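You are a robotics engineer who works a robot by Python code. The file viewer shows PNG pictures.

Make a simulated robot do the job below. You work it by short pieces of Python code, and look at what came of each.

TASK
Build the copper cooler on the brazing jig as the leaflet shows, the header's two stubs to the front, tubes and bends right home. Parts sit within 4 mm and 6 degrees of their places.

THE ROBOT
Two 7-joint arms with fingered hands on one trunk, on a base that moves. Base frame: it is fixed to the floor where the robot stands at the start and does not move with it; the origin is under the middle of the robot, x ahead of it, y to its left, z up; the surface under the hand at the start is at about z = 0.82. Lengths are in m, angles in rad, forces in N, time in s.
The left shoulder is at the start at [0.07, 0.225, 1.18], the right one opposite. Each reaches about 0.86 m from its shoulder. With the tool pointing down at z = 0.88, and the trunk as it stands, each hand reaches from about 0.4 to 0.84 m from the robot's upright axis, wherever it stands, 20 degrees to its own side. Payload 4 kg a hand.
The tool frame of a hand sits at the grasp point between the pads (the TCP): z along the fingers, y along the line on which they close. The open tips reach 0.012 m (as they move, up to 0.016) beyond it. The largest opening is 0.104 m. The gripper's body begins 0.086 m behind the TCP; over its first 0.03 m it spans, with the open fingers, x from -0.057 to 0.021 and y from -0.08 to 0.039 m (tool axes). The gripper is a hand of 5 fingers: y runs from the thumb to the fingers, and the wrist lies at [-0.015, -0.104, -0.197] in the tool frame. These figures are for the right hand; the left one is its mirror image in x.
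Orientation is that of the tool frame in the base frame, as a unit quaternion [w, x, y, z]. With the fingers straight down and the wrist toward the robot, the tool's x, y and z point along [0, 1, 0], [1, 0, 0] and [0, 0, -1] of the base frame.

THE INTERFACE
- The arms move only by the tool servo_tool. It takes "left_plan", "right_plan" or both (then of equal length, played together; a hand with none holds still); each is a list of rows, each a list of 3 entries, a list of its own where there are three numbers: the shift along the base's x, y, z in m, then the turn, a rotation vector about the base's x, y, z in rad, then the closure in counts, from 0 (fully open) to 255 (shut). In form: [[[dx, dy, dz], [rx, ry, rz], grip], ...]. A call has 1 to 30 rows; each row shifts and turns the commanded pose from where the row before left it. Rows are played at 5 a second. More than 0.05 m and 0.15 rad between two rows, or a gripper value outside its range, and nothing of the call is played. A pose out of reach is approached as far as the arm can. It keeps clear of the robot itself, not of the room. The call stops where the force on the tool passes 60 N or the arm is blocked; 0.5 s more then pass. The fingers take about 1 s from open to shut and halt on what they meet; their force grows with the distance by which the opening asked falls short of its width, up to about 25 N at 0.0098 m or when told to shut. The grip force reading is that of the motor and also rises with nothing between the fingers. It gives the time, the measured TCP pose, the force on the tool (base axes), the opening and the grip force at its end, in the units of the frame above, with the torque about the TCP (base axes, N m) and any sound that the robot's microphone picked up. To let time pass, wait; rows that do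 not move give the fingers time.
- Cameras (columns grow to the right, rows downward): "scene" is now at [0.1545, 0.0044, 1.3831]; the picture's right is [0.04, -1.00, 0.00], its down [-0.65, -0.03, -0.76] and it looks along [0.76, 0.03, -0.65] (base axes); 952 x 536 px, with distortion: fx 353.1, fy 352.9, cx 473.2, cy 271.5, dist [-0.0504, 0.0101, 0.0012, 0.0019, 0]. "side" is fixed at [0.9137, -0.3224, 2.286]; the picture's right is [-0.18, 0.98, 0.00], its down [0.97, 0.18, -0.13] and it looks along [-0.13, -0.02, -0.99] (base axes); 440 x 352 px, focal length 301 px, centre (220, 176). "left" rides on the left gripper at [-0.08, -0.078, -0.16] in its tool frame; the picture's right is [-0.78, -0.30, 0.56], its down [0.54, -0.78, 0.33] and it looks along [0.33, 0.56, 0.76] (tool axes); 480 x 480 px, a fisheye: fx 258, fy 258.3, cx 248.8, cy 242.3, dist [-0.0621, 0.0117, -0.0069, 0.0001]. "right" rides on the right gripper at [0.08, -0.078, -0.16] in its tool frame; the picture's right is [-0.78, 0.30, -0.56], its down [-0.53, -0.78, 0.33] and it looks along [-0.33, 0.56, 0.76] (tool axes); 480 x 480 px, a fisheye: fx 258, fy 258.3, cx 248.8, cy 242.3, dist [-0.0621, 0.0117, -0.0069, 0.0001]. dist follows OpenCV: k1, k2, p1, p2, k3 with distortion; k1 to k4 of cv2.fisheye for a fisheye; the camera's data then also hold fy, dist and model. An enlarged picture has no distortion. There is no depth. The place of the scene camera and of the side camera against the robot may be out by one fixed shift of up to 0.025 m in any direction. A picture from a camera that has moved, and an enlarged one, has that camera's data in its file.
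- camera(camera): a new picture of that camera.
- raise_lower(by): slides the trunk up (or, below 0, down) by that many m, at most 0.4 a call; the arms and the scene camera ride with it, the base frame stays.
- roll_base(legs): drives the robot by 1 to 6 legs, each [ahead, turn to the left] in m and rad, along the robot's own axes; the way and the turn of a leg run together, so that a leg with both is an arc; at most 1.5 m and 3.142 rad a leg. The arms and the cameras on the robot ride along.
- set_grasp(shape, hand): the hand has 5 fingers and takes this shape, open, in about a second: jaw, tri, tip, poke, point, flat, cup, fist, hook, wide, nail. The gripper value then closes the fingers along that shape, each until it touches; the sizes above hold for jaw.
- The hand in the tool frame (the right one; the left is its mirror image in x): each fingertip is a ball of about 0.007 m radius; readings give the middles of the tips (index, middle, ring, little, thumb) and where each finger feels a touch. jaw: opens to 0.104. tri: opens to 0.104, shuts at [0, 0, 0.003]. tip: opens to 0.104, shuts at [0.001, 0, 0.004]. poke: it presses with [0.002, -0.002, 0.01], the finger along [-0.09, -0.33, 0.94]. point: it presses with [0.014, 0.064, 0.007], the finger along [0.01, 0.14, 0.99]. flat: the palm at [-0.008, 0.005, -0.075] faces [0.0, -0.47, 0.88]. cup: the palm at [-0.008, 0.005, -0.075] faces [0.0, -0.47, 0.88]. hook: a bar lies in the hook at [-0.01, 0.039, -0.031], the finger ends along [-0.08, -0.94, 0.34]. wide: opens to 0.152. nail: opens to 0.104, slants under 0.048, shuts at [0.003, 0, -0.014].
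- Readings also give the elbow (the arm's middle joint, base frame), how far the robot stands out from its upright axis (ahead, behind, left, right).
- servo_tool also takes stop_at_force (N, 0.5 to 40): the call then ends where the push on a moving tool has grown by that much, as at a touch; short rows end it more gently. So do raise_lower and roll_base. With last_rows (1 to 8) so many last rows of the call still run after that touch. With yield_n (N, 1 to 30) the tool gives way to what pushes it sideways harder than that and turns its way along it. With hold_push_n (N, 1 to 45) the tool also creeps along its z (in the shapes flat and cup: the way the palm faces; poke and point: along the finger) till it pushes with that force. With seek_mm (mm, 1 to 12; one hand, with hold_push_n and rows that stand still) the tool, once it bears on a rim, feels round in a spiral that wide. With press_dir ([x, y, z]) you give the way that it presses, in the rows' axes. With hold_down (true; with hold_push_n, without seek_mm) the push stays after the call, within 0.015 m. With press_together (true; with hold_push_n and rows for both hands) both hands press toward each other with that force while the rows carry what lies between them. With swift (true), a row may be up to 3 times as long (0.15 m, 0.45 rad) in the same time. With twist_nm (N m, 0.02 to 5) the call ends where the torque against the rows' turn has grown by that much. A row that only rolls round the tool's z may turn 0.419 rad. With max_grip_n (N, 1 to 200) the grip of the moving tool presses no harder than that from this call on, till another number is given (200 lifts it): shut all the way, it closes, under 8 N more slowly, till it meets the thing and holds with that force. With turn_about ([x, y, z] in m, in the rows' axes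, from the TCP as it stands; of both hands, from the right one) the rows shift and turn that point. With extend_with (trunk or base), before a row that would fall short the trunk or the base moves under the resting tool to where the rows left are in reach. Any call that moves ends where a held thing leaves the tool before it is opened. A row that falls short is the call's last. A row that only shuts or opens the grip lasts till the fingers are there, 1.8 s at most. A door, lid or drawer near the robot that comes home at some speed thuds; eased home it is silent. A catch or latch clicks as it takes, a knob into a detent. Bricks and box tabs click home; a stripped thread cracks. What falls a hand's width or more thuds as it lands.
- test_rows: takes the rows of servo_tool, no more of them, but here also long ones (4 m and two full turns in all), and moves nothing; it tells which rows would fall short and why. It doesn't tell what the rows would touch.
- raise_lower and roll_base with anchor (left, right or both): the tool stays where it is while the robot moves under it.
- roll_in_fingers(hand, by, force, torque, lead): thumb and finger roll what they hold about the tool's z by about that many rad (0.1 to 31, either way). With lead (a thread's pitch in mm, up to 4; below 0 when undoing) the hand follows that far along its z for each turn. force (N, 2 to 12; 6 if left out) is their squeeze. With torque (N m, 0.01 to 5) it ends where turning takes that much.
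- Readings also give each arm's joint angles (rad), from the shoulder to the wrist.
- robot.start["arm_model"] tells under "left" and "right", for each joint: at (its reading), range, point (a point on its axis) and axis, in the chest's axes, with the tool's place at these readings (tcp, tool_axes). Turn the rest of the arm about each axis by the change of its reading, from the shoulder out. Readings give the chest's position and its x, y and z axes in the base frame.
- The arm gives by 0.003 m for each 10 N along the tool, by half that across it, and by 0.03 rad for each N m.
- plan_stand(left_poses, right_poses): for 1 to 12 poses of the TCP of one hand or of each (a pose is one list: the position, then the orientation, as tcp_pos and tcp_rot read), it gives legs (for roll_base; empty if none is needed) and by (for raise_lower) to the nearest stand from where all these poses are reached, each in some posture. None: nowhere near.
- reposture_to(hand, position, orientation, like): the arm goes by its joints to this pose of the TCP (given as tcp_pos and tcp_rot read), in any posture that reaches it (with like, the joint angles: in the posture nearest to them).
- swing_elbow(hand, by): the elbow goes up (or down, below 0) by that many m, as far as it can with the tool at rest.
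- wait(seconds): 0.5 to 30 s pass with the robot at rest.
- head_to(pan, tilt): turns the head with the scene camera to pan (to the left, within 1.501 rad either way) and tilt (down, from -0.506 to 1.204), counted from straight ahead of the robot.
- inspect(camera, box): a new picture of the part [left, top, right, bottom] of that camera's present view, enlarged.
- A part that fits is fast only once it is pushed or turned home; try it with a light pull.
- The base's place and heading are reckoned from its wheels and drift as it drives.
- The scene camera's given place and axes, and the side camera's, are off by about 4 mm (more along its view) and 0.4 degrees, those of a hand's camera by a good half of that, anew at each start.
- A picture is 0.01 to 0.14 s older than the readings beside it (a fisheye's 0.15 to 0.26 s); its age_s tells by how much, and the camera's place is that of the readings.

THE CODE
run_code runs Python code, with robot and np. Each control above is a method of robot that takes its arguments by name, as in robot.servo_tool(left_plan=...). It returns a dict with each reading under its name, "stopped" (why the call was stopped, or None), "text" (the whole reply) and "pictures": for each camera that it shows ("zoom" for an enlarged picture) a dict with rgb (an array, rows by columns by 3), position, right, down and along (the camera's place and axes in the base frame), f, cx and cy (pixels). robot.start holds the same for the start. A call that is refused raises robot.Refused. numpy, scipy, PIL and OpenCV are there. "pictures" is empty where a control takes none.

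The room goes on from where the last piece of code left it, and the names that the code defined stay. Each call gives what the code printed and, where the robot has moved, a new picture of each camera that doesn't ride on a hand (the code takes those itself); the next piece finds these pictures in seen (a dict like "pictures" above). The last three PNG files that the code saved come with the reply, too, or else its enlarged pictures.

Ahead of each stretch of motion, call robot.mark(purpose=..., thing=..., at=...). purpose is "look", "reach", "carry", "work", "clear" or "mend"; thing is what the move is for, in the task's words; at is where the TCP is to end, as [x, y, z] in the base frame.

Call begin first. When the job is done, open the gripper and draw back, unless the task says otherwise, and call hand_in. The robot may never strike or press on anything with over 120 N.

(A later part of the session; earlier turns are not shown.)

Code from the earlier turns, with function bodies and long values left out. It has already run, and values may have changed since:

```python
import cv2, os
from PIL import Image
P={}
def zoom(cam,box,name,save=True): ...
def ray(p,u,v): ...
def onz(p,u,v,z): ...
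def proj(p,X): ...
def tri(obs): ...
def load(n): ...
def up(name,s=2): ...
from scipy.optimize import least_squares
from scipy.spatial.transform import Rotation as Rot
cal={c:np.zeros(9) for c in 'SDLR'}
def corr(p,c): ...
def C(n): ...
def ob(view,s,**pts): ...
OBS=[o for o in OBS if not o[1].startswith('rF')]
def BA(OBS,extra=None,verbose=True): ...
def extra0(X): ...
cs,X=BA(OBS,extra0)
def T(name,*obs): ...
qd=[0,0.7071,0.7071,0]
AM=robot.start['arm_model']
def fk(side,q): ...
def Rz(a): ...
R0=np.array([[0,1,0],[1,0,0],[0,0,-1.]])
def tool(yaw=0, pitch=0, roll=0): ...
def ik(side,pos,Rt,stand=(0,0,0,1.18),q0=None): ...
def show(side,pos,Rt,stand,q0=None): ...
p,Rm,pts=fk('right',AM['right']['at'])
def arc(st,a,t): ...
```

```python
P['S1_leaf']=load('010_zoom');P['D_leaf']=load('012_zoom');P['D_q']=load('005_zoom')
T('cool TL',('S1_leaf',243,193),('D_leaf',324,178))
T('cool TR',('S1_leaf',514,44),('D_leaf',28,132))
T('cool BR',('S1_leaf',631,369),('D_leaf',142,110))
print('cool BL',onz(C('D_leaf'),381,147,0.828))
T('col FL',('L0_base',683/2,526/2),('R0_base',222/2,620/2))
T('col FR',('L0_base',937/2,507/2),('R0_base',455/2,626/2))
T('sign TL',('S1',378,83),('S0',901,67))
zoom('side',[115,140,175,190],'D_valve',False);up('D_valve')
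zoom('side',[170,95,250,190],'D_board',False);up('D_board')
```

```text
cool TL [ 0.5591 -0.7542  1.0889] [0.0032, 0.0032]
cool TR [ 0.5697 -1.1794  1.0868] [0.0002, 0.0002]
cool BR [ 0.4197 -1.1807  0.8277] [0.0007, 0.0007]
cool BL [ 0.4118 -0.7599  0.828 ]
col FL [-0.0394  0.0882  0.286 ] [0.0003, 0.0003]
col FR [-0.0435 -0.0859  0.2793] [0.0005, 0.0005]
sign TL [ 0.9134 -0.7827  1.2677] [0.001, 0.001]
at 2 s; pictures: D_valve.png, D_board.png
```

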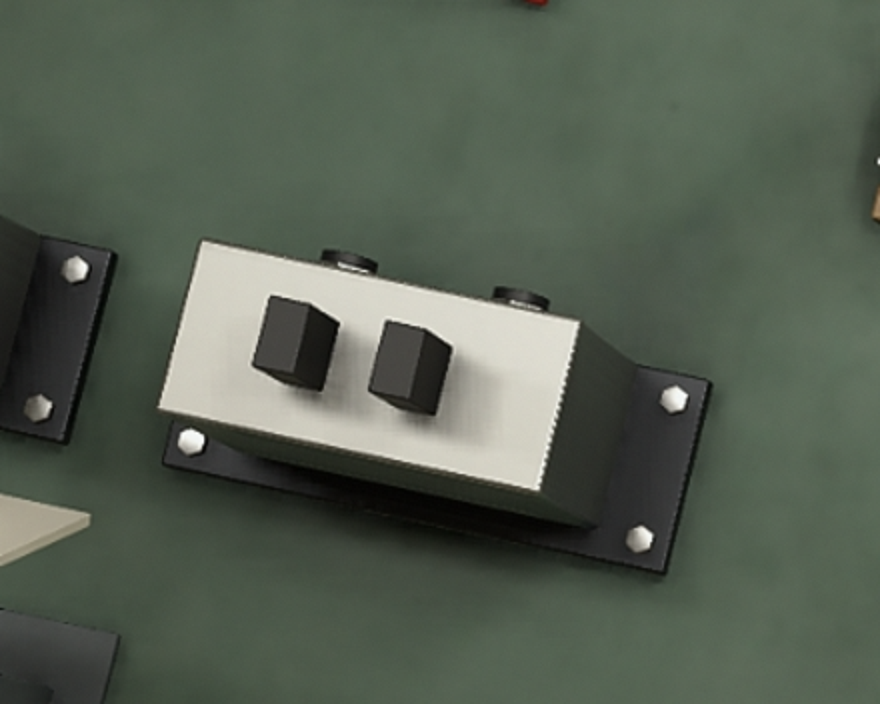

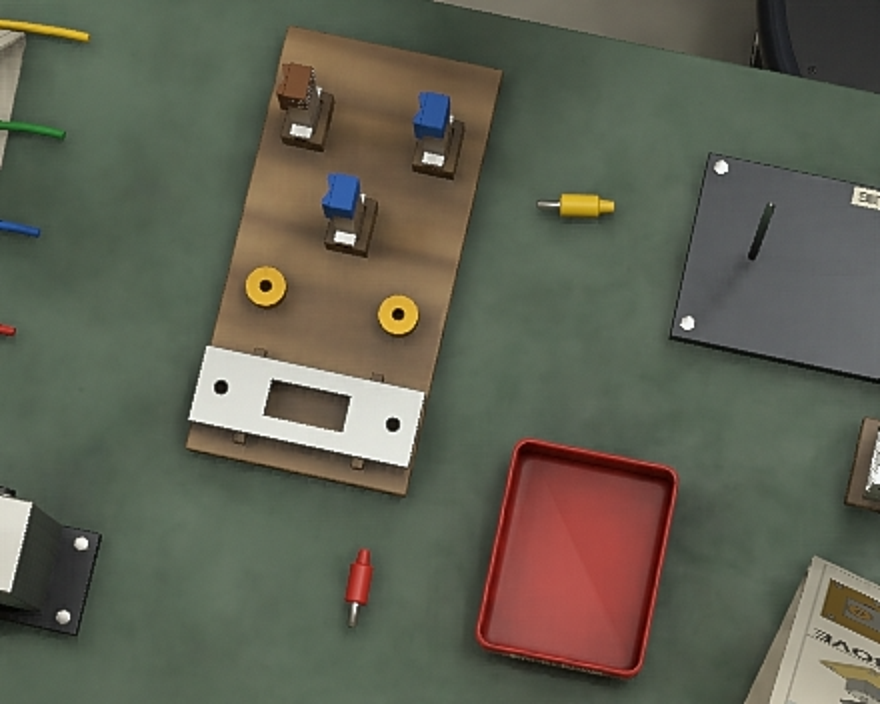

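```python
T('box FL',('S0_right',502,195),('D_valve',290,160))
T('box BL',('S0_right',462,154),('D_valve',269.5,245))
T('box FR',('S0_right',658,200),('D_valve',101,120))
T('knob FL',('S0_right',560,149),('D_valve',211.5,164))
T('blue top',('S0_right',503,428),('D_board',171,97))
qn={'right':[1.2,0.7,-1.0,1.0,1.1,-0.9,0.2],'left':[1.0,0.7,-0.4,1.5,1.0,-1.2,0.5]}
for st in [(0.26,-0.2,0,1.18),(0.28,-0.2,-0.1,1.18),(0.28,-0.22,-0.2,1.18),(0.25,-0.24,0,1.18)]:
    print(st, 'leg clr',np.hypot(0.43-st[0],0.05-st[1])-0.27)
    for z in (0.84,1.0):
        show('right',[0.95,-0.615,z],tool(0.055),st)
        show('right',[0.95,-0.615,z],tool(0.055),st,qn['right'])
for st in [(0.05,0.05,-0.5,1.22),(0.1,0.0,-0.3,1.25),(0.08,-0.03,-0.4,1.22)]:
    print(st)
    for z in (0.85,0.99): show('right',[0.48,-0.163,z],tool(-0.03),st)
    show('right',[0.607,-0.05,0.89],tool(-0.06),st)
    for z in (0.92,0.99): show('left',[0.48,-0.163,z],tool(-0.03),st)
    for z in (0.95,1.0): show('left',[0.928,0.324,z],tool(0),st,qn['left'])
    show('left',[0.905,0.375,0.86],tool(0),st,qn['left'])
    for z in (0.96,1.07): show('left',[0.478,-0.228,z],tool(-0.8),st)
    for z in (1.0,): show('left',[0.478,-0.206,z],tool(-1.6),st)
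```

```text
box FL [ 0.7373 -0.6696  0.9218] [0.0002, 0.0002]
box BL [ 0.7941 -0.6712  0.9229] [0.0003, 0.0003]
box FR [ 0.7342 -0.7955  0.9227] [0.0009, 0.0009]
knob FL [ 0.7544 -0.7079  0.9582] [0.0014, 0.0014]
blue top [ 0.506  -0.5209  0.911 ] [0.0011, 0.0011]
(0.26, -0.2, 0, 1.18) leg clr 0.03232432915661948
right [ 0.95  -0.615  0.84 ] err 0.000 0.000 q [ 1.15  0.86 -1.28  1.03 -1.87  0.76 -3.  ] elbow [ 0.54 -0.66  1.09] wrist [ 0.85 -0.64  1.04]
right [ 0.95  -0.615  0.84 ] err 0.000 0.000 q [ 1.03  0.83 -1.03  1.04  1.15 -0.85  0.09] elbow [ 0.54 -0.66  1.07] wrist [ 0.85 -0.64  1.04]
right [ 0.95  -0.615  1.   ] err 0.000 0.000 q [ 1.34  0.91 -1.1   1.15 -1.91  1.13 -3.  ] elbow [ 0.54 -0.67  1.14] wrist [ 0.85 -0.64  1.2 ]
right [ 0.95  -0.615  1.   ] err 0.000 0.000 q [ 1.29  0.89 -0.99  1.15  1.18 -1.17  0.13] elbow [ 0.55 -0.67  1.13] wrist [ 0.85 -0.64  1.2 ]
(0.28, -0.2, -0.1, 1.18) leg clr 0.021547594742264975
right [ 0.95  -0.615  0.84 ] err 0.000 0.000 q [ 1.16  0.75 -1.27  1.03 -1.92  0.79 -3.  ] elbow [ 0.54 -0.66  1.08] wrist [ 0.85 -0.64  1.04]
right [ 0.95  -0.615  0.84 ] err 0.000 0.000 q [ 1.07  0.72 -1.06  1.03  1.11 -0.87  0.1 ] elbow [ 0.54 -0.66  1.06] wrist [ 0.85 -0.64  1.04]
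right [ 0.95  -0.615  1.   ] err 0.000 0.000 q [ 1.36  0.79 -1.11  1.15 -1.93  1.14 -2.99] elbow [ 0.54 -0.68  1.14] wrist [ 0.85 -0.64  1.2 ]
right [ 0.95  -0.615  1.   ] err 0.000 0.000 q [ 1.31  0.77 -1.02  1.15  1.16 -1.18  0.14] elbow [ 0.55 -0.67  1.13] wrist [ 0.85 -0.64  1.2 ]
(0.28, -0.22, -0.2, 1.18) leg clr 0.03886890422960998
right [ 0.95  -0.615  0.84 ] err 0.000 0.000 q [ 1.22  0.56 -1.33  0.93 -1.92  0.79 -3.  ] elbow [ 0.54 -0.66  1.08] wrist [ 0.85 -0.64  1.04]
right [ 0.95  -0.615  0.84 ] err 0.000 0.000 q [ 1.12  0.53 -1.1   0.93  1.07 -0.88  0.09] elbow [ 0.54 -0.66  1.06] wrist [ 0.85 -0.64  1.04]
right [ 0.95  -0.615  1.   ] err 0.000 0.000 q [ 1.39  0.6  -1.14  1.06 -1.96  1.14 -2.99] elbow [ 0.54 -0.68  1.14] wrist [ 0.85 -0.64  1.2 ]
right [ 0.95  -0.615  1.   ] err 0.000 0.000 q [ 1.36  0.58 -1.06  1.06  1.13 -1.17  0.14] elbow [ 0.55 -0.67  1.13] wrist [ 0.85 -0.64  1.2 ]
(0.25, -0.24, 0, 1.18) leg clr 0.07132096331752019
right [ 0.95  -0.615  0.84 ] err 0.000 0.000 q [ 1.13  0.8  -1.22  1.06 -2.    0.81 -2.9 ] elbow [ 0.54 -0.69  1.08] wrist [ 0.85 -0.64  1.04]
right [ 0.95  -0.615  0.84 ] err 0.000 0.000 q [ 1.05  0.77 -1.06  1.06  1.07 -0.87  0.21] elbow [ 0.54 -0.68  1.07] wrist [ 0.85 -0.64  1.04]
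right [ 0.95  -0.615  1.   ] err 0.000 0.000 q [ 1.36  0.85 -1.13  1.18 -1.96  1.14 -2.9 ] elbow [ 0.55 -0.7   1.14] wrist [ 0.85 -0.64  1.2 ]
right [ 0.95  -0.615  1.   ] err 0.000 0.000 q [ 1.3   0.83 -1.02  1.18  1.12 -1.19  0.22] elbow [ 0.55 -0.7   1.13] wrist [ 0.85 -0.64  1.2 ]
(0.05, 0.05, -0.5, 1.22)
right [ 0.48  -0.163  0.85 ] err 0.000 0.000 q [ 1.08  0.44 -1.57  1.88 -2.63  1.19 -2.02] elbow [ 0.18 -0.42  1.07] wrist [ 0.38 -0.17  1.05]
right [ 0.48  -0.163  0.99 ] err 0.000 0.000 q [ 1.31  0.44 -1.4   2.02 -2.33  1.41 -2.06] elbow [ 0.21 -0.43  1.14] wrist [ 0.38 -0.17  1.19]
right [ 0.607 -0.05   0.89 ] err 0.000 0.000 q [ 1.22 -0.08 -1.56  1.32 -2.48  1.18 -2.05] elbow [ 0.29 -0.29  1.11] wrist [ 0.5  -0.06  1.09]
left [ 0.48  -0.163  0.92 ] err 0.000 0.000 q [ 1.03  0.25 -1.35  1.9   0.45 -2.01  1.79] elbow [0.5  0.14 1.06] wrist [ 0.38 -0.15  1.12]
left [ 0.48  -0.163  0.99 ] err 0.000 0.000 q [ 1.34  0.27 -1.45  1.95  0.78 -2.01  1.95] elbow [0.53 0.12 1.15] wrist [ 0.38 -0.15  1.19]
left [0.928 0.324 0.95 ] err 0.000 0.000 q [ 1.07  0.88 -0.52  0.62  0.84 -1.02  0.05] elbow [0.51 0.34 1.13] wrist [0.82 0.34 1.15]
left [0.928 0.324 1.   ] err 0.000 0.000 q [ 1.15  0.91 -0.53  0.67  0.82 -1.12  0.06] elbow [0.52 0.34 1.15] wrist [0.82 0.34 1.2 ]
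left [0.905 0.375 0.86 ] err 0.000 0.000 q [ 0.89  0.89 -0.45  0.52  0.96 -0.83 -0.11] elbow [0.5  0.35 1.1 ] wrist [0.8  0.39 1.06]
left [ 0.478 -0.228  0.96 ] err 0.000 0.000 q [ 0.93  0.22 -1.07  1.87  0.46 -1.65  0.91] elbow [0.48 0.14 1.03] wrist [ 0.42 -0.14  1.16]
left [ 0.478 -0.228  1.07 ] err 0.000 0.000 q [ 1.16  0.17 -0.97  1.88  0.66 -1.84  0.93] elbow [0.51 0.1  1.1 ] wrist [ 0.42 -0.14  1.27]
left [ 0.478 -0.206  1.   ] err 0.000 0.000 q [ 0.94  0.33 -0.85  1.84  1.02 -1.47  0.03] elbow [0.5  0.17 1.04] wrist [ 0.5 -0.1  1.2]
(0.1, 0.0, -0.3, 1.25)
right [ 0.48  -0.163  0.85 ] err 0.000 0.000 q [ 0.99  0.59 -1.69  2.12 -2.86  1.34 -1.71] elbow [ 0.28 -0.47  1.09] wrist [ 0.38 -0.17  1.05]
right [ 0.48  -0.163  0.99 ] err 0.000 0.000 q [ 1.21  0.59 -1.46  2.33 -2.49  1.6  -1.76] elbow [ 0.31 -0.48  1.15] wrist [ 0.38 -0.17  1.19]
right [ 0.607 -0.05   0.89 ] err 0.000 0.000 q [ 1.14  0.12 -1.6   1.63 -2.64  1.36 -1.77] elbow [ 0.38 -0.34  1.11] wrist [ 0.5  -0.06  1.09]
left [ 0.48  -0.163  0.92 ] err 0.000 0.000 q [ 0.95  0.13 -1.47  1.95  0.34 -2.01  1.78] elbow [0.5  0.14 1.06] wrist [ 0.38 -0.15  1.12]
left [ 0.48  -0.163  0.99 ] err 0.000 0.000 q [ 1.29  0.11 -1.55  2.02  0.73 -2.01  2.  ] elbow [0.54 0.12 1.16] wrist [ 0.38 -0.15  1.19]
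left [0.928 0.324 0.95 ] err 0.000 0.000 q [ 1.05  0.74 -0.57  0.68  0.83 -0.99  0.03] elbow [0.51 0.33 1.14] wrist [0.82 0.34 1.15]
left [0.928 0.324 1.   ] err 0.000 0.000 q [ 1.11  0.77 -0.57  0.75  0.82 -1.1   0.05] elbow [0.52 0.34 1.16] wrist [0.82 0.34 1.2 ]
left [0.905 0.375 0.86 ] err 0.000 0.000 q [ 0.94  0.73 -0.5   0.49  0.95 -0.79 -0.19] elbow [0.5  0.33 1.11] wrist [0.8  0.39 1.06]
left [ 0.478 -0.228  0.96 ] err 0.000 0.000 q [ 0.86  0.12 -1.22  1.94  0.39 -1.63  0.92] elbow [0.48 0.14 1.04] wrist [ 0.42 -0.14  1.16]
left [ 0.478 -0.228  1.07 ] err 0.000 0.000 q [ 1.09  0.04 -1.1   1.98  0.62 -1.83  0.97] elbow [0.52 0.1  1.11] wrist [ 0.42 -0.14  1.27]
left [ 0.478 -0.206  1.   ] err 0.000 0.000 q [ 0.89  0.23 -1.    1.92  0.97 -1.44  0.03] elbow [0.5  0.17 1.05] wrist [ 0.5 -0.1  1.2]
(0.08, -0.03, -0.4, 1.22)
right [ 0.48  -0.163  0.85 ] err 0.000 0.000 q [ 1.05  0.38 -1.64  2.02 -2.75  1.39 -1.78] elbow [ 0.27 -0.47  1.06] wrist [ 0.38 -0.17  1.05]
right [ 0.48  -0.163  0.99 ] err 0.000 0.000 q [ 1.31  0.36 -1.44  2.18 -2.4   1.61 -1.79] elbow [ 0.3  -0.47  1.14] wrist [ 0.38 -0.17  1.19]
right [ 0.607 -0.05   0.89 ] err 0.000 0.000 q [ 1.21 -0.1  -1.6   1.44 -2.55  1.33 -1.84] elbow [ 0.36 -0.33  1.1 ] wrist [ 0.5  -0.06  1.09]
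left [ 0.48  -0.163  0.92 ] err 0.000 0.000 q [ 1.12  0.34 -1.52  2.14  0.56 -2.01  1.95] elbow [0.53 0.12 1.08] wrist [ 0.38 -0.15  1.12]
left [ 0.48  -0.163  0.99 ] err 0.000 0.000 q [ 1.4   0.33 -1.54  2.19  0.87 -2.01  2.08] elbow [0.56 0.11 1.17] wrist [ 0.38 -0.15  1.19]
left [0.928 0.324 0.95 ] err 0.000 0.000 q [ 1.1   0.87 -0.51  0.57  0.89 -1.01 -0.11] elbow [0.52 0.3  1.14] wrist [0.82 0.34 1.15]
left [0.928 0.324 1.   ] err 0.000 0.000 q [ 1.18  0.89 -0.52  0.62  0.87 -1.11 -0.08] elbow [0.52 0.3  1.15] wrist [0.82 0.34 1.2 ]
left [0.905 0.375 0.86 ] err 0.000 0.000 q [ 1.01  0.84 -0.41  0.31  1.02 -0.81 -0.39] elbow [0.51 0.29 1.12] wrist [0.8  0.39 1.06]
left [ 0.478 -0.228  0.96 ] err 0.000 0.000 q [ 0.87  0.29 -1.09  2.11  0.47 -1.72  0.92] elbow [0.49 0.12 1.02] wrist [ 0.42 -0.14  1.16]
left [ 0.478 -0.228  1.07 ] err 0.000 0.000 q [ 1.11  0.22 -0.97  2.12  0.72 -1.92  0.98] elbow [0.53 0.08 1.09] wrist [ 0.42 -0.14  1.27]
left [ 0.478 -0.206  1.   ] err 0.000 0.000 q [ 0.87  0.4  -0.85  2.05  1.06 -1.52  0.06] elbow [0.5  0.16 1.03] wrist [ 0.5 -0.1  1.2]
at 2 s; pictures: none, as the robot has not moved
```

```python
def path_sim(side,wps,stand,q0,n=6,verbose=True):
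    q=np.array(q0,float); out=[]
    for (p0,R_0),(p1,R_1) in zip(wps[:-1],wps[1:]):
        rv=Rot.from_matrix(R_1@R_0.T).as_rotvec()
        for s in np.linspace(0,1,n+1)[1:]:
            p=np.array(p0)*(1-s)+np.array(p1)*s
            q,e,er,W=ik(side,p,Rot.from_rotvec(rv*s).as_matrix()@R_0,stand,q)
            if verbose: print(np.round(p,2),'err %.3f %.3f'%(e,er),'q',np.round(q,2),'elbow',np.round(W[3],2))
    return q
def rel2w(st,p): return Rz(st[2])@np.array([p[0],p[1],0])+np.array([st[0],st[1],p[2]+st[3]-1.18])
print('RIGHT')
A=(0.23,-0.22,0.1,1.25)
q=path_sim('right',[(rel2w(A,[0.568,-0.093,1.183]),tool(A[2])),([0.95,-0.615,1.0],tool(0.055)),([0.95,-0.615,0.84],tool(0.055)),([0.95,-0.615,1.05],tool(0.055)),([0.75,-0.3,1.2],tool(0.1))],A,AM['right']['at'],4)
print('LEFT')
A=(0.2,-0.316,-1.1,1.25)
q=path_sim('left',[(rel2w(A,[0.466,0.28,1.131]),tool(A[2])),([0.95,-0.615,1.0],tool(0.055)),([0.95,-0.615,0.84],tool(0.055))],A,AM['left']['at'],4)
for B in [(0.11,0,-0.3,1.25),(0.11,0,-0.3,1.32),(0.06,0.04,-0.5,1.25),(0.06,0.04,-0.5,1.32),(0.03,0.1,-0.6,1.28)]:
    print(B)
    for z in (0.85,0.92,0.98): show('left',[0.48,-0.163,z],tool(-0.03),B,[1.2,0.3,-1.5,1.9,0.6,-1.5,1.8])
```

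```text
RIGHT
[ 0.84 -0.35  1.19] err 0.000 0.000 q [ 1.57  0.73 -1.14  1.74 -2.04  1.62 -2.23] elbow [ 0.6  -0.62  1.26]
[ 0.88 -0.44  1.13] err 0.000 0.000 q [ 1.44  0.91 -1.16  1.67 -2.06  1.4  -2.42] elbow [ 0.56 -0.66  1.23]
[ 0.91 -0.53  1.06] err 0.000 0.000 q [ 1.32  1.   -1.17  1.47 -2.02  1.17 -2.64] elbow [ 0.54 -0.68  1.21]
[ 0.95 -0.62  1.  ] err 0.000 0.000 q [ 1.23  0.97 -1.15  1.12 -1.91  0.97 -2.96] elbow [ 0.54 -0.68  1.19]
[ 0.95 -0.62  0.96] err 0.000 0.000 q [ 1.16  0.95 -1.16  1.09 -1.91  0.89 -2.97] elbow [ 0.54 -0.67  1.18]
[ 0.95 -0.62  0.92] err 0.000 0.000 q [ 1.1   0.92 -1.17  1.03 -1.91  0.81 -2.99] elbow [ 0.54 -0.67  1.16]
[ 0.95 -0.62  0.88] err 0.000 0.000 q [ 1.11  0.89 -1.3   0.95 -1.84  0.69 -3.  ] elbow [ 0.55 -0.66  1.16]
[ 0.95 -0.62  0.84] err 0.001 0.008 q [ 1.24  0.84 -1.73  0.86 -1.57  0.47 -3.  ] elbow [ 0.56 -0.65  1.17]
[ 0.95 -0.62  0.89] err 0.000 0.000 q [ 1.35  0.91 -1.74  0.98 -1.62  0.57 -2.95] elbow [ 0.56 -0.66  1.2 ]
[ 0.95 -0.62  0.94] err 0.000 0.000 q [ 1.45  0.97 -1.73  1.07 -1.65  0.67 -2.92] elbow [ 0.55 -0.68  1.22]
[ 0.95 -0.62  1.  ] err 0.000 0.000 q [ 1.54  1.   -1.72  1.12 -1.65  0.78 -2.91] elbow [ 0.54 -0.68  1.24]
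[ 0.95 -0.62  1.05] err 0.000 0.000 q [ 1.64  1.01 -1.7   1.14 -1.64  0.89 -2.92] elbow [ 0.54 -0.69  1.26]
[ 0.9  -0.54  1.09] err 0.000 0.000 q [ 1.73  1.08 -1.7   1.52 -1.82  1.03 -2.58] elbow [ 0.52 -0.7   1.28]
[ 0.85 -0.46  1.12] err 0.000 0.000 q [ 1.82  1.05 -1.67  1.78 -1.88  1.19 -2.32] elbow [ 0.52 -0.69  1.29]
[ 0.8  -0.38  1.16] err 0.000 0.000 q [ 1.91  0.94 -1.64  1.95 -1.87  1.35 -2.08] elbow [ 0.55 -0.67  1.32]
[ 0.75 -0.3   1.2 ] err 0.000 0.000 q [ 2.    0.75 -1.59  2.02 -1.79  1.49 -1.86] elbow [ 0.57 -0.62  1.36]
LEFT
[ 0.73 -0.61  1.15] err 0.000 0.000 q [ 0.92  1.01 -0.4   2.09  0.93 -1.89  0.85] elbow [ 0.75 -0.29  1.15]
[ 0.81 -0.61  1.1 ] err 0.000 0.000 q [ 0.82  1.03 -0.44  1.93  0.74 -1.79  0.97] elbow [ 0.74 -0.28  1.14]
[ 0.88 -0.61  1.05] err 0.000 0.000 q [ 0.81  0.98 -0.5   1.68  0.57 -1.72  1.08] elbow [ 0.74 -0.29  1.13]
[ 0.95 -0.62  1.  ] err 0.000 0.000 q [ 0.88  0.87 -0.56  1.32  0.4  -1.64  1.19] elbow [ 0.73 -0.33  1.12]
[ 0.95 -0.62  0.96] err 0.000 0.000 q [ 0.81  0.85 -0.57  1.29  0.39 -1.56  1.23] elbow [ 0.73 -0.32  1.11]
[ 0.95 -0.62  0.92] err 0.000 0.000 q [ 0.76  0.83 -0.58  1.24  0.36 -1.48  1.26] elbow [ 0.72 -0.32  1.09]
[ 0.95 -0.62  0.88] err 0.000 0.000 q [ 0.72  0.8  -0.6   1.17  0.34 -1.39  1.29] elbow [ 0.71 -0.32  1.08]
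[ 0.95 -0.62  0.84] err 0.000 0.000 q [ 0.7   0.75 -0.62  1.08  0.31 -1.3   1.31] elbow [ 0.7  -0.33  1.07]
(0.11, 0, -0.3, 1.25)
left [ 0.48  -0.163  0.85 ] err 0.000 0.000 q [ 1.03  0.12 -1.75  1.85  0.41 -1.81  2.02] elbow [0.52 0.13 1.08] wrist [ 0.38 -0.15  1.05]
left [ 0.48  -0.163  0.92 ] err 0.000 0.000 q [ 1.14  0.11 -1.65  1.97  0.55 -1.94  2.01] elbow [0.53 0.12 1.11] wrist [ 0.38 -0.15  1.12]
left [ 0.48  -0.163  0.98 ] err 0.000 0.000 q [ 1.28  0.1  -1.58  2.03  0.72 -2.01  2.04] elbow [0.55 0.11 1.15] wrist [ 0.38 -0.15  1.18]
(0.11, 0, -0.3, 1.32)
left [ 0.48  -0.163  0.85 ] err 0.000 0.000 q [ 0.92  0.11 -1.82  1.69  0.3  -1.67  2.03] elbow [0.5  0.13 1.12] wrist [ 0.38 -0.15  1.05]
left [ 0.48  -0.163  0.92 ] err 0.000 0.000 q [ 1.03  0.12 -1.75  1.85  0.41 -1.81  2.02] elbow [0.52 0.13 1.15] wrist [ 0.38 -0.15  1.12]
left [ 0.48  -0.163  0.98 ] err 0.000 0.000 q [ 1.13  0.11 -1.67  1.95  0.53 -1.92  2.01] elbow [0.53 0.12 1.18] wrist [ 0.38 -0.15  1.18]
(0.06, 0.04, -0.5, 1.25)
left [ 0.48  -0.163  0.85 ] err 0.000 0.000 q [ 1.06  0.28 -1.67  1.8   0.46 -1.76  2.02] elbow [0.51 0.13 1.09] wrist [ 0.38 -0.15  1.05]
left [ 0.48  -0.163  0.92 ] err 0.000 0.000 q [ 1.16  0.29 -1.59  1.92  0.58 -1.89  2.  ] elbow [0.52 0.13 1.12] wrist [ 0.38 -0.15  1.12]
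left [ 0.48  -0.163  0.98 ] err 0.000 0.000 q [ 1.26  0.29 -1.5   1.98  0.7  -1.98  1.99] elbow [0.53 0.12 1.15] wrist [ 0.38 -0.15  1.18]
(0.06, 0.04, -0.5, 1.32)
left [ 0.48  -0.163  0.85 ] err 0.000 0.000 q [ 0.96  0.25 -1.73  1.64  0.35 -1.62  2.04] elbow [0.49 0.13 1.13] wrist [ 0.38 -0.15  1.05]
left [ 0.48  -0.163  0.92 ] err 0.000 0.000 q [ 1.06  0.28 -1.67  1.8   0.46 -1.76  2.02] elbow [0.51 0.13 1.16] wrist [ 0.38 -0.15  1.12]
left [ 0.48  -0.163  0.98 ] err 0.000 0.000 q [ 1.15  0.29 -1.6   1.9   0.56 -1.87  2.  ] elbow [0.52 0.13 1.19] wrist [ 0.38 -0.15  1.18]
(0.03, 0.1, -0.6, 1.28)
left [ 0.48  -0.163  0.85 ] err 0.000 0.000 q [ 1.05  0.25 -1.64  1.56  0.46 -1.64  1.99] elbow [0.48 0.14 1.12] wrist [ 0.38 -0.15  1.05]
left [ 0.48  -0.163  0.92 ] err 0.000 0.000 q [ 1.15  0.28 -1.58  1.7   0.56 -1.77  1.97] elbow [0.5  0.14 1.15] wrist [ 0.38 -0.15  1.12]
left [ 0.48  -0.163  0.98 ] err 0.000 0.000 q [ 1.24  0.29 -1.51  1.77  0.65 -1.87  1.94] elbow [0.51 0.14 1.18] wrist [ 0.38 -0.15  1.18]
at 2 s; pictures: none, as the robot has not moved
```

```python
def brief(r,keys=('left_tcp_pos','left_tcp_rot','left_contact_force','left_wrist_torque','left_opening','left_finger_force','left_joint angles','left_elbow','robot x, y, heading','chest position')):
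    global LAST; LAST=r
    print('stopped:',r['stopped'],'| clock',r.get('clock'))
    for k in keys:
        if k in r: print(' ',k,r[k])
    base={'clock','trunk travel left (down, up)','robot x, y, heading','stands out','chest position','chest axes','head pan, tilt'}
    known=[s+'_'+k for s in('left','right') for k in('tcp_pos','tcp_rot','contact_force','wrist_torque','opening','finger_force','shape','fingertips','joint angles','elbow')]
    for l in r['text'].split('\n'):
        if l.split(':')[0] not in base and l.split(':')[0] not in known: print('  >>',l)
robot.mark(purpose='reach',thing='header',at=[0.95,-0.615,0.84])
r=robot.raise_lower(by=0.07)
r=robot.roll_base(legs=[[0.07,-1.13],[0.325,0.0]]); brief(r)
r=robot.head_to(pan=0.5,tilt=0.7); brief(r,())
```

```text
stopped: None | clock 8.7
  left_tcp_pos [0.6635, -0.6142, 1.2019]
  left_tcp_rot [-0.001, 0.972, 0.234, -0.001]
  left_contact_force [-0.1, -0.3, -0.7]
  left_wrist_torque [0.01, 0.0, 0.06]
  left_opening 0.1038
  left_finger_force 0.0
  left_joint angles [1.091, 0.908, -0.377, 2.166, 1.134, -2.012, 0.771]
  left_elbow [0.7491, -0.3397, 1.169]
  robot x, y, heading [0.2049, -0.3296, -1.102]
  chest position [0.2027, -0.3243, 1.2483]
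stopped: None | clock 10.6
at 11 s; pictures: scene, side
```

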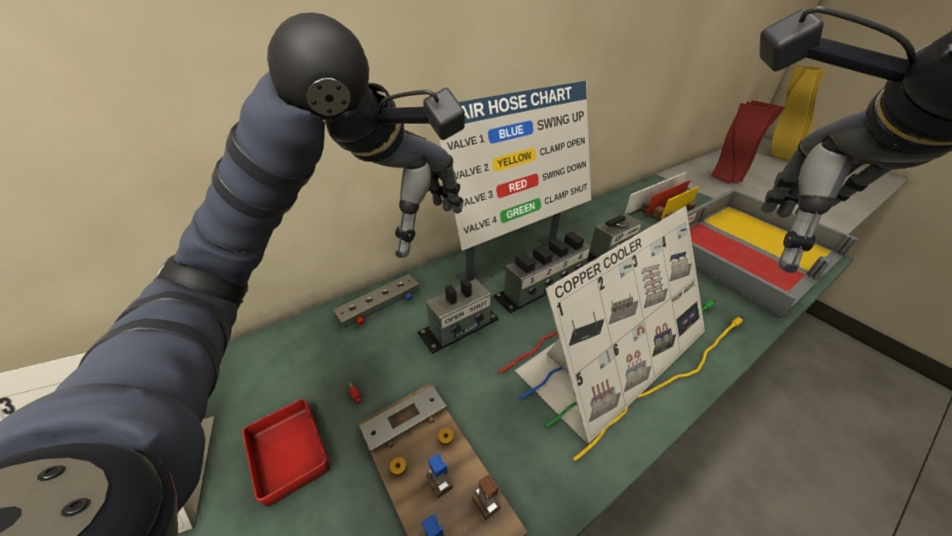

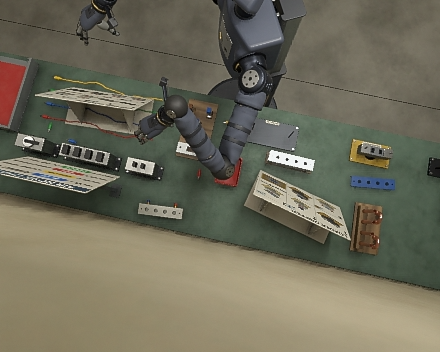

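```python
P['S2']=seen['scene']
p=zoom('scene',[520,195,730,450],'S2_leaf',False)
c=proj(p,[np.array(P['S2']['position'])+ray(P['S2'],u,v)[1] for u,v in [(546,289),(685,208),(706,333),(588,444)]])
z1=zoom('scene',[535,200,715,360],'S2_leafa',False); z2=zoom('scene',[560,290,715,450],'S2_leafb',False)
def rect(z):
    c=proj(z,[np.array(P['S2']['position'])+ray(P['S2'],u,v)[1] for u,v in [(546,289),(685,208),(706,333),(588,444)]])
    H=cv2.getPerspectiveTransform(np.float32(c),np.float32([[20,20],[1380,20],[1380,980],[20,980]]))
    return cv2.warpPerspective(z['rgb'],H,(1400,1000),flags=cv2.INTER_CUBIC)
a=rect(z1);b=rect(z2); a[540:]=b[540:]; Image.fromarray(a).save('leaflet.png')
zoom('scene',[320,262,440,340],'S2_head')
r=robot.camera(camera='left'); P['L2']=r['pictures']['left']; Image.fromarray(P['L2']['rgb']).save('L2.png')
```

```text
at 11 s; pictures: leaflet.png, S2_head.png, L2.png
```

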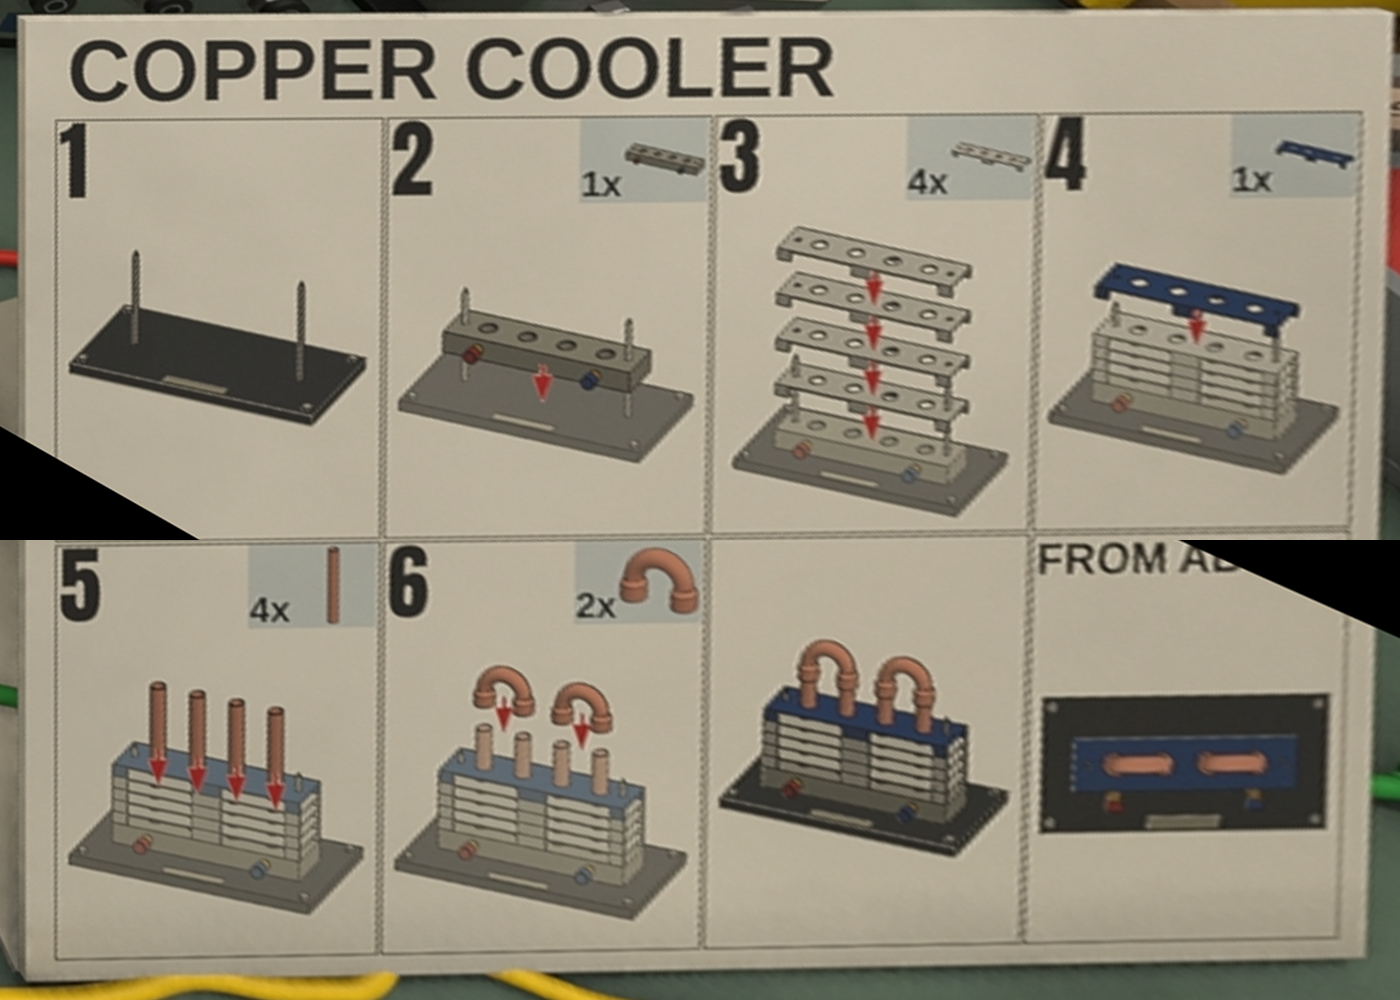

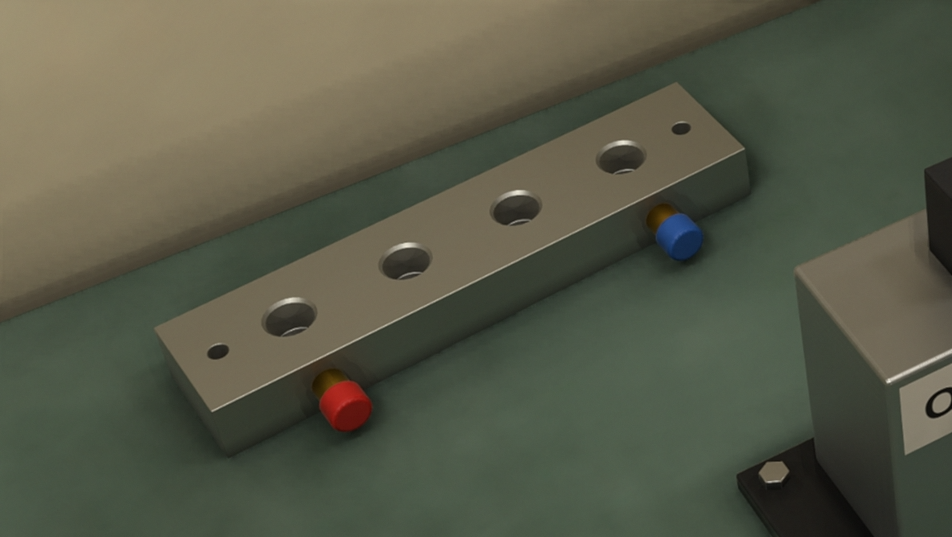

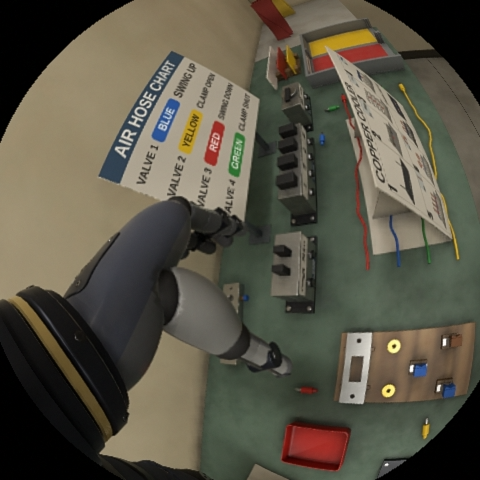

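```python
HEAD={}  # robot heading at each scene picture
pts={'hpL':(218,351),'hpR':(681,128),'h1':(289.5,317),'h4':(621.5,157),'FL':(212,411),'FR':(745,148),'BL':(155,329),'BR':(677,82)}
for hyp in (0,-1.102):
    c=cal['S'].copy(); c[6:9]=Rz(hyp)@c[6:9]
    p=corr(P['S2_head'],c); print(hyp)
    for k,uv in pts.items(): print(' ',k,onz(p,*uv,0.848), X.get(k))
zoom('left',[205,225,325,345],'L2_head',False);up('L2_head')
```

```text
0
  hpL [ 0.9528 -0.5066  0.848 ] [ 0.9445 -0.5234  0.848 ]
  hpR [ 0.9665 -0.689   0.848 ] [ 0.9547 -0.7062  0.848 ]
  h1 [ 0.9545 -0.5323  0.848 ] [ 0.946  -0.5494  0.848 ]
  h4 [ 0.9644 -0.6633  0.848 ] [ 0.9534 -0.6803  0.848 ]
  FL [ 0.927  -0.4959  0.848 ] None
  FR [ 0.9426 -0.7036  0.848 ] None
  BL [ 0.9753 -0.4922  0.848 ] None
  BR [ 0.9916 -0.7     0.848 ] None
-1.102
  hpL [ 0.9393 -0.5079  0.848 ] [ 0.9445 -0.5234  0.848 ]
  hpR [ 0.953  -0.6903  0.848 ] [ 0.9547 -0.7062  0.848 ]
  h1 [ 0.941  -0.5336  0.848 ] [ 0.946  -0.5494  0.848 ]
  h4 [ 0.9509 -0.6646  0.848 ] [ 0.9534 -0.6803  0.848 ]
  FL [ 0.9136 -0.4972  0.848 ] None
  FR [ 0.9292 -0.7049  0.848 ] None
  BL [ 0.9619 -0.4935  0.848 ] None
  BR [ 0.9781 -0.7013  0.848 ] None
at 11 s; pictures: L2_head.png
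```

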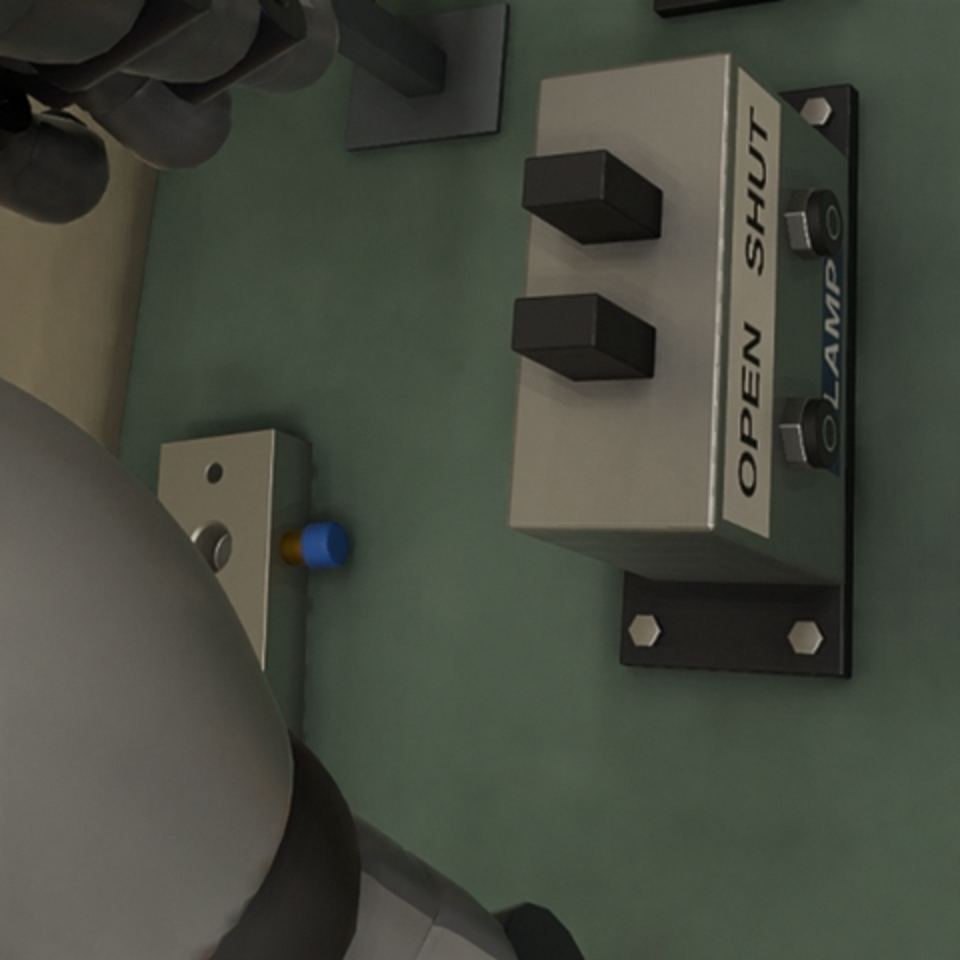

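```python
p=C('L2_head')
for k,uv in {'hpR':(214,472.5),'FR':(274,430),'BR':(161,444)}.items(): print(k,onz(p,uv[0]/2,uv[1]/2,0.848))
print('box FL',onz(p,716/2,530/2,0.922),'was [0.7373 -0.6696]')
def Rq(q): return Rot.from_quat([q[1],q[2],q[3],q[0]]).as_matrix()
def pose(side,r=None):
    r=r or LAST; return np.array(r[side+'_tcp_pos']),Rq(r[side+'_tcp_rot'])
def grip_of(w): return float(np.clip(255*(1-w/0.104),0,255))
def rows_to(p0,R_0,wps,g0,step=0.04,rstep=0.12):
    """wps: list of (pos,R,grip or None[,step])"""
    rows=[];p=np.array(p0,float);Rc=R_0;g=g0
    for w in wps:
        p1=np.array(w[0],float);R1=Rc if w[1] is None else w[1];g1=g if w[2] is None else w[2]
        st=w[3] if len(w)>3 else step
        rv=Rot.from_matrix(R1@Rc.T).as_rotvec()
        n=max(1,int(np.ceil(max(np.linalg.norm(p1-p)/st,np.linalg.norm(rv)/rstep)-1e-9)))
        for i in range(n): rows.append([list(map(float,(p1-p)/n)),list(map(float,rv/n)),int(round(g+(g1-g)*(i+1)/n))])
        p,Rc,g=p1,R1,g1
    return rows
LAST=robot.wait(seconds=0.5) if False else LAST
p0,Rc=pose('left'); print(p0,Rc)
rows=rows_to(p0,Rc,[([0.94,-0.60,0.96],tool(0.075),50),([0.947,-0.60,0.838],None,None)],0)
print(len(rows)); print(robot.test_rows(left_plan=rows)['text'])
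```

```text
hpR [ 0.9666 -0.69    0.848 ]
FR [ 0.9426 -0.7042  0.848 ]
BR [ 0.992  -0.7007  0.848 ]
box FL [ 0.7481 -0.6571  0.922 ] was [0.7373 -0.6696]
[ 0.6637 -0.6147  1.2017] [[ 0.8904  0.4551 -0.0024]
 [ 0.4551 -0.8904  0.0015]
 [-0.0015 -0.0024 -1.    ]]
14
every row is in reach
left fingertips at the last pose, as now bent (base frame): [[1.005, -0.6, 0.834], [1.005, -0.583, 0.833], [1.004, -0.566, 0.837], [1.0, -0.551, 0.856], [0.888, -0.602, 0.835]]
at 11 s; pictures: scene, side
```

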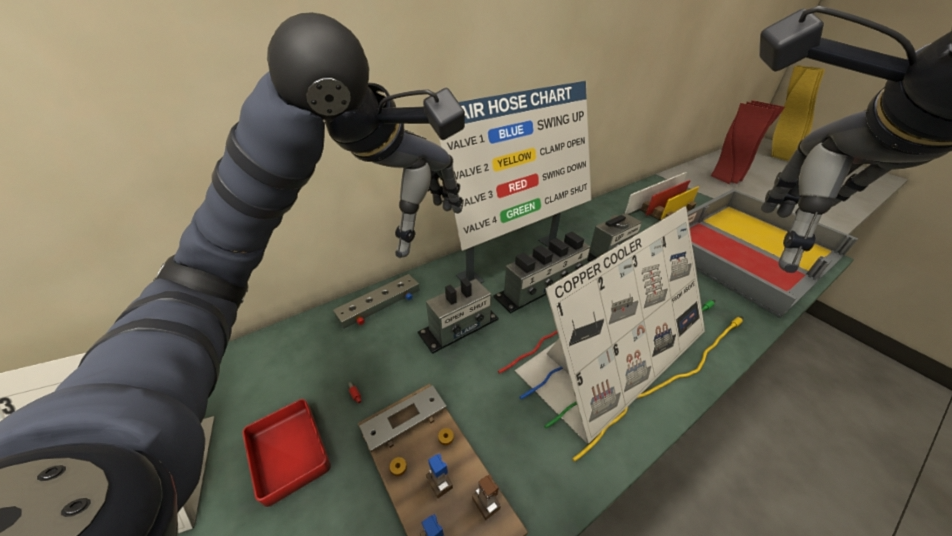

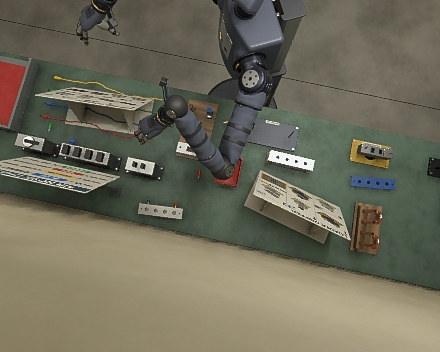

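```python
CMD={'left':None,'right':None}
def go(side,wps,g0=None,step=0.04,rstep=0.12,quiet=False,**kw):
    p0,Rc=pose(side)
    if g0 is None: g0=GR[side]
    rows=rows_to(p0,Rc,wps,g0,step,rstep)
    r=robot.servo_tool(**{side+'_plan':rows},**kw)
    GR[side]=rows[-1][2]
    brief(r,[side+'_'+k for k in('tcp_pos','contact_force','wrist_torque','opening','finger_force','joint angles','elbow')]+['chest position'] if not quiet else ())
    p,Rm=pose(side); 
    if not quiet: print('  ypr',ypr(Rm))
    return r
def ypr(Rm):
    a=Rot.from_matrix(Rm@R0.T).as_euler('ZYX'); return np.round([a[0],-a[1],a[2]],4)
GR={'left':0,'right':0}
robot.mark(purpose='reach',thing='header',at=[0.96,-0.6,0.843])
r=go('left',[([0.88,-0.6,1.07],tool(-0.2),40),([0.945,-0.6,0.98],tool(0.075),60),([0.9597,-0.600,0.905],None,60,0.03)])
print(r['left_fingertips'])
p=zoom('left',[130,150,400,420],'L3_head',False);up('L3_head')
```

```text
stopped: None | clock 14.0
  left_tcp_pos [0.9602, -0.5969, 0.9048]
  left_contact_force [-0.5, -0.3, 0.0]
  left_wrist_torque [-0.02, -0.02, 0.0]
  left_opening 0.0792
  left_finger_force 0.1
  left_joint angles [0.782, 0.953, -0.763, 1.265, 0.501, -1.4, 1.37]
  left_elbow [0.7361, -0.3019, 1.1138]
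  chest position [0.2029, -0.3242, 1.2493]
  >> left joints allow a turn about the tool's z of: [1.92, -1.047]
  ypr [0.0693 0.0015 0.0014]
[[-0.0061, 0.0474, 0.0039], [0.0113, 0.0466, 0.0044], [0.0268, 0.0466, -0.0005], [0.0428, 0.0473, -0.0156], [-0.0001, -0.0467, 0.0029]]
at 14 s; pictures: scene, side, L3_head.png
```

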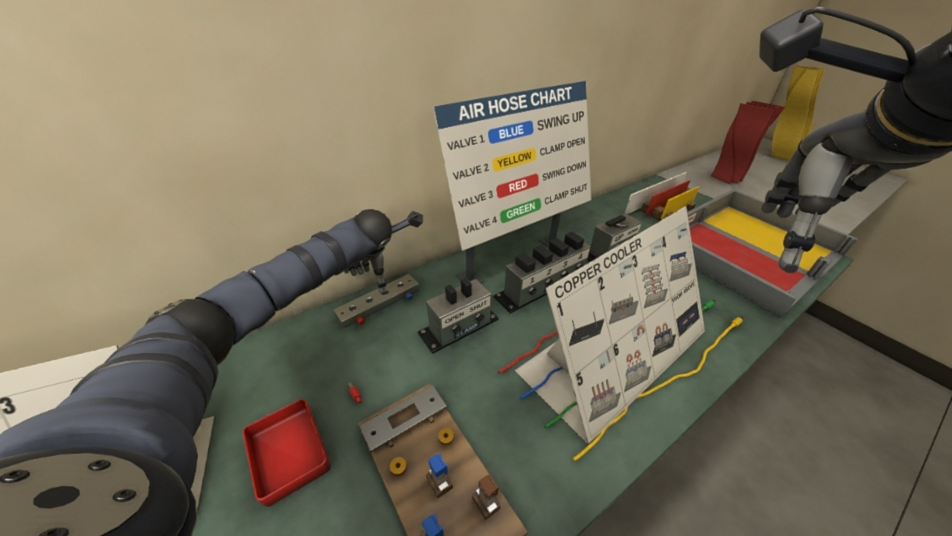

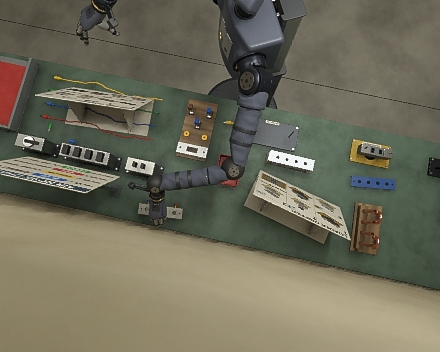

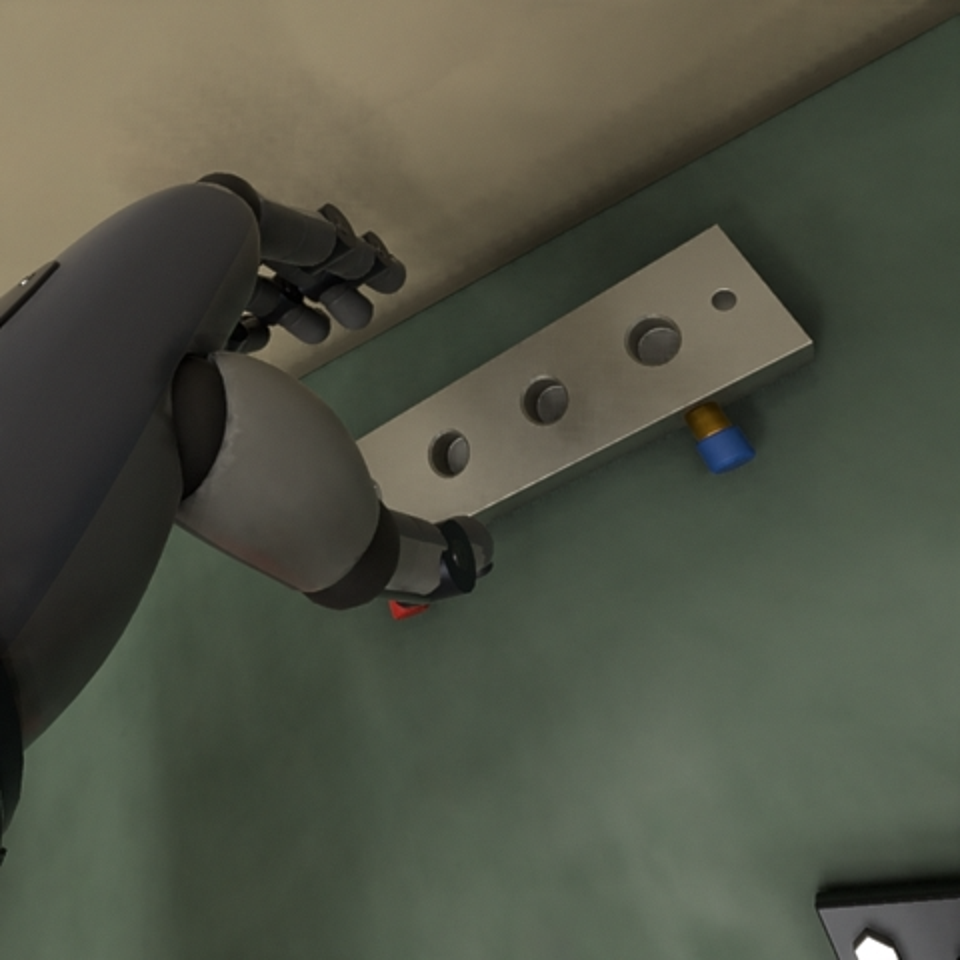

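```python
p=C('L3_head'); print(p['position'])
pts={'hpR':(723.5,299),'h4':(653,341),'h3':(544.5,400),'h2':(449,453.5),'BR':(716.5,224.5),'FR':(811.5,342)}
W={k:onz(p,u/2,v/2,0.848) for k,(u,v) in pts.items()}
for k in W: print(k,W[k])
print(np.linalg.norm(W['hpR']-W['h2']),0.1833/2+0.0438/2,np.linalg.norm(W['BR']-W['FR']))
T('hpR',('L3_head',723.5/2,299/2),('L2_head',107,472.5/2),('S2_head',681,128))
T('FR',('L3_head',811.5/2,342/2),('L2_head',137,215),('S2_head',745,148))
```

```text
[ 0.8892 -0.6831  1.0625]
hpR [ 0.9677 -0.6911  0.848 ]
h4 [ 0.9648 -0.6654  0.848 ]
h3 [ 0.9619 -0.6222  0.848 ]
h2 [ 0.9583 -0.5787  0.848 ]
BR [ 0.9928 -0.7018  0.848 ]
FR [ 0.9439 -0.7054  0.848 ]
0.11279379171054339 0.11355 0.04897489933613468
hpR [ 0.969  -0.6907  0.8452] [0.0006, 0.0001, 0.0007]
FR [ 0.9447 -0.705   0.8456] [0.0007, 0.0003, 0.0005]
at 14 s; pictures: none, as the robot has not moved
```

```python
r=go('left',[([0.961,-0.603,0.862],tool(0.079),70,0.025),([0.961,-0.603,0.843],None,80,0.01)])
print(r['left_fingertips'])
def grip(side,g,n=1,**kw):
    r=robot.servo_tool(**{side+'_plan':[[[0,0,0],[0,0,0],g]]*n},**kw); GR[side]=g
    brief(r,[side+'_'+k for k in('tcp_pos','contact_force','wrist_torque','opening','finger_force','fingertips')]); print('  ypr',ypr(pose(side)[1])); return r
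```

```text
stopped: None | clock 15.4
  left_tcp_pos [0.9596, -0.6054, 0.8428]
  left_contact_force [-0.2, 0.5, -0.3]
  left_wrist_torque [-0.03, -0.02, -0.01]
  left_opening 0.0706
  left_finger_force 0.1
  left_joint angles [0.74, 0.859, -0.782, 1.115, 0.435, -1.276, 1.401]
  left_elbow [0.7219, -0.3217, 1.0903]
  chest position [0.2032, -0.3244, 1.2493]
  >> left joints allow a turn about the tool's z of: [1.745, -0.873]
  ypr [ 0.0778 -0.0028  0.0001]
[[-0.0062, 0.0428, 0.0038], [0.0107, 0.0428, 0.0044], [0.0272, 0.0443, 0.0003], [0.0435, 0.0448, -0.0129], [0.0006, -0.0428, 0.0034]]
at 15 s; pictures: scene, side
```

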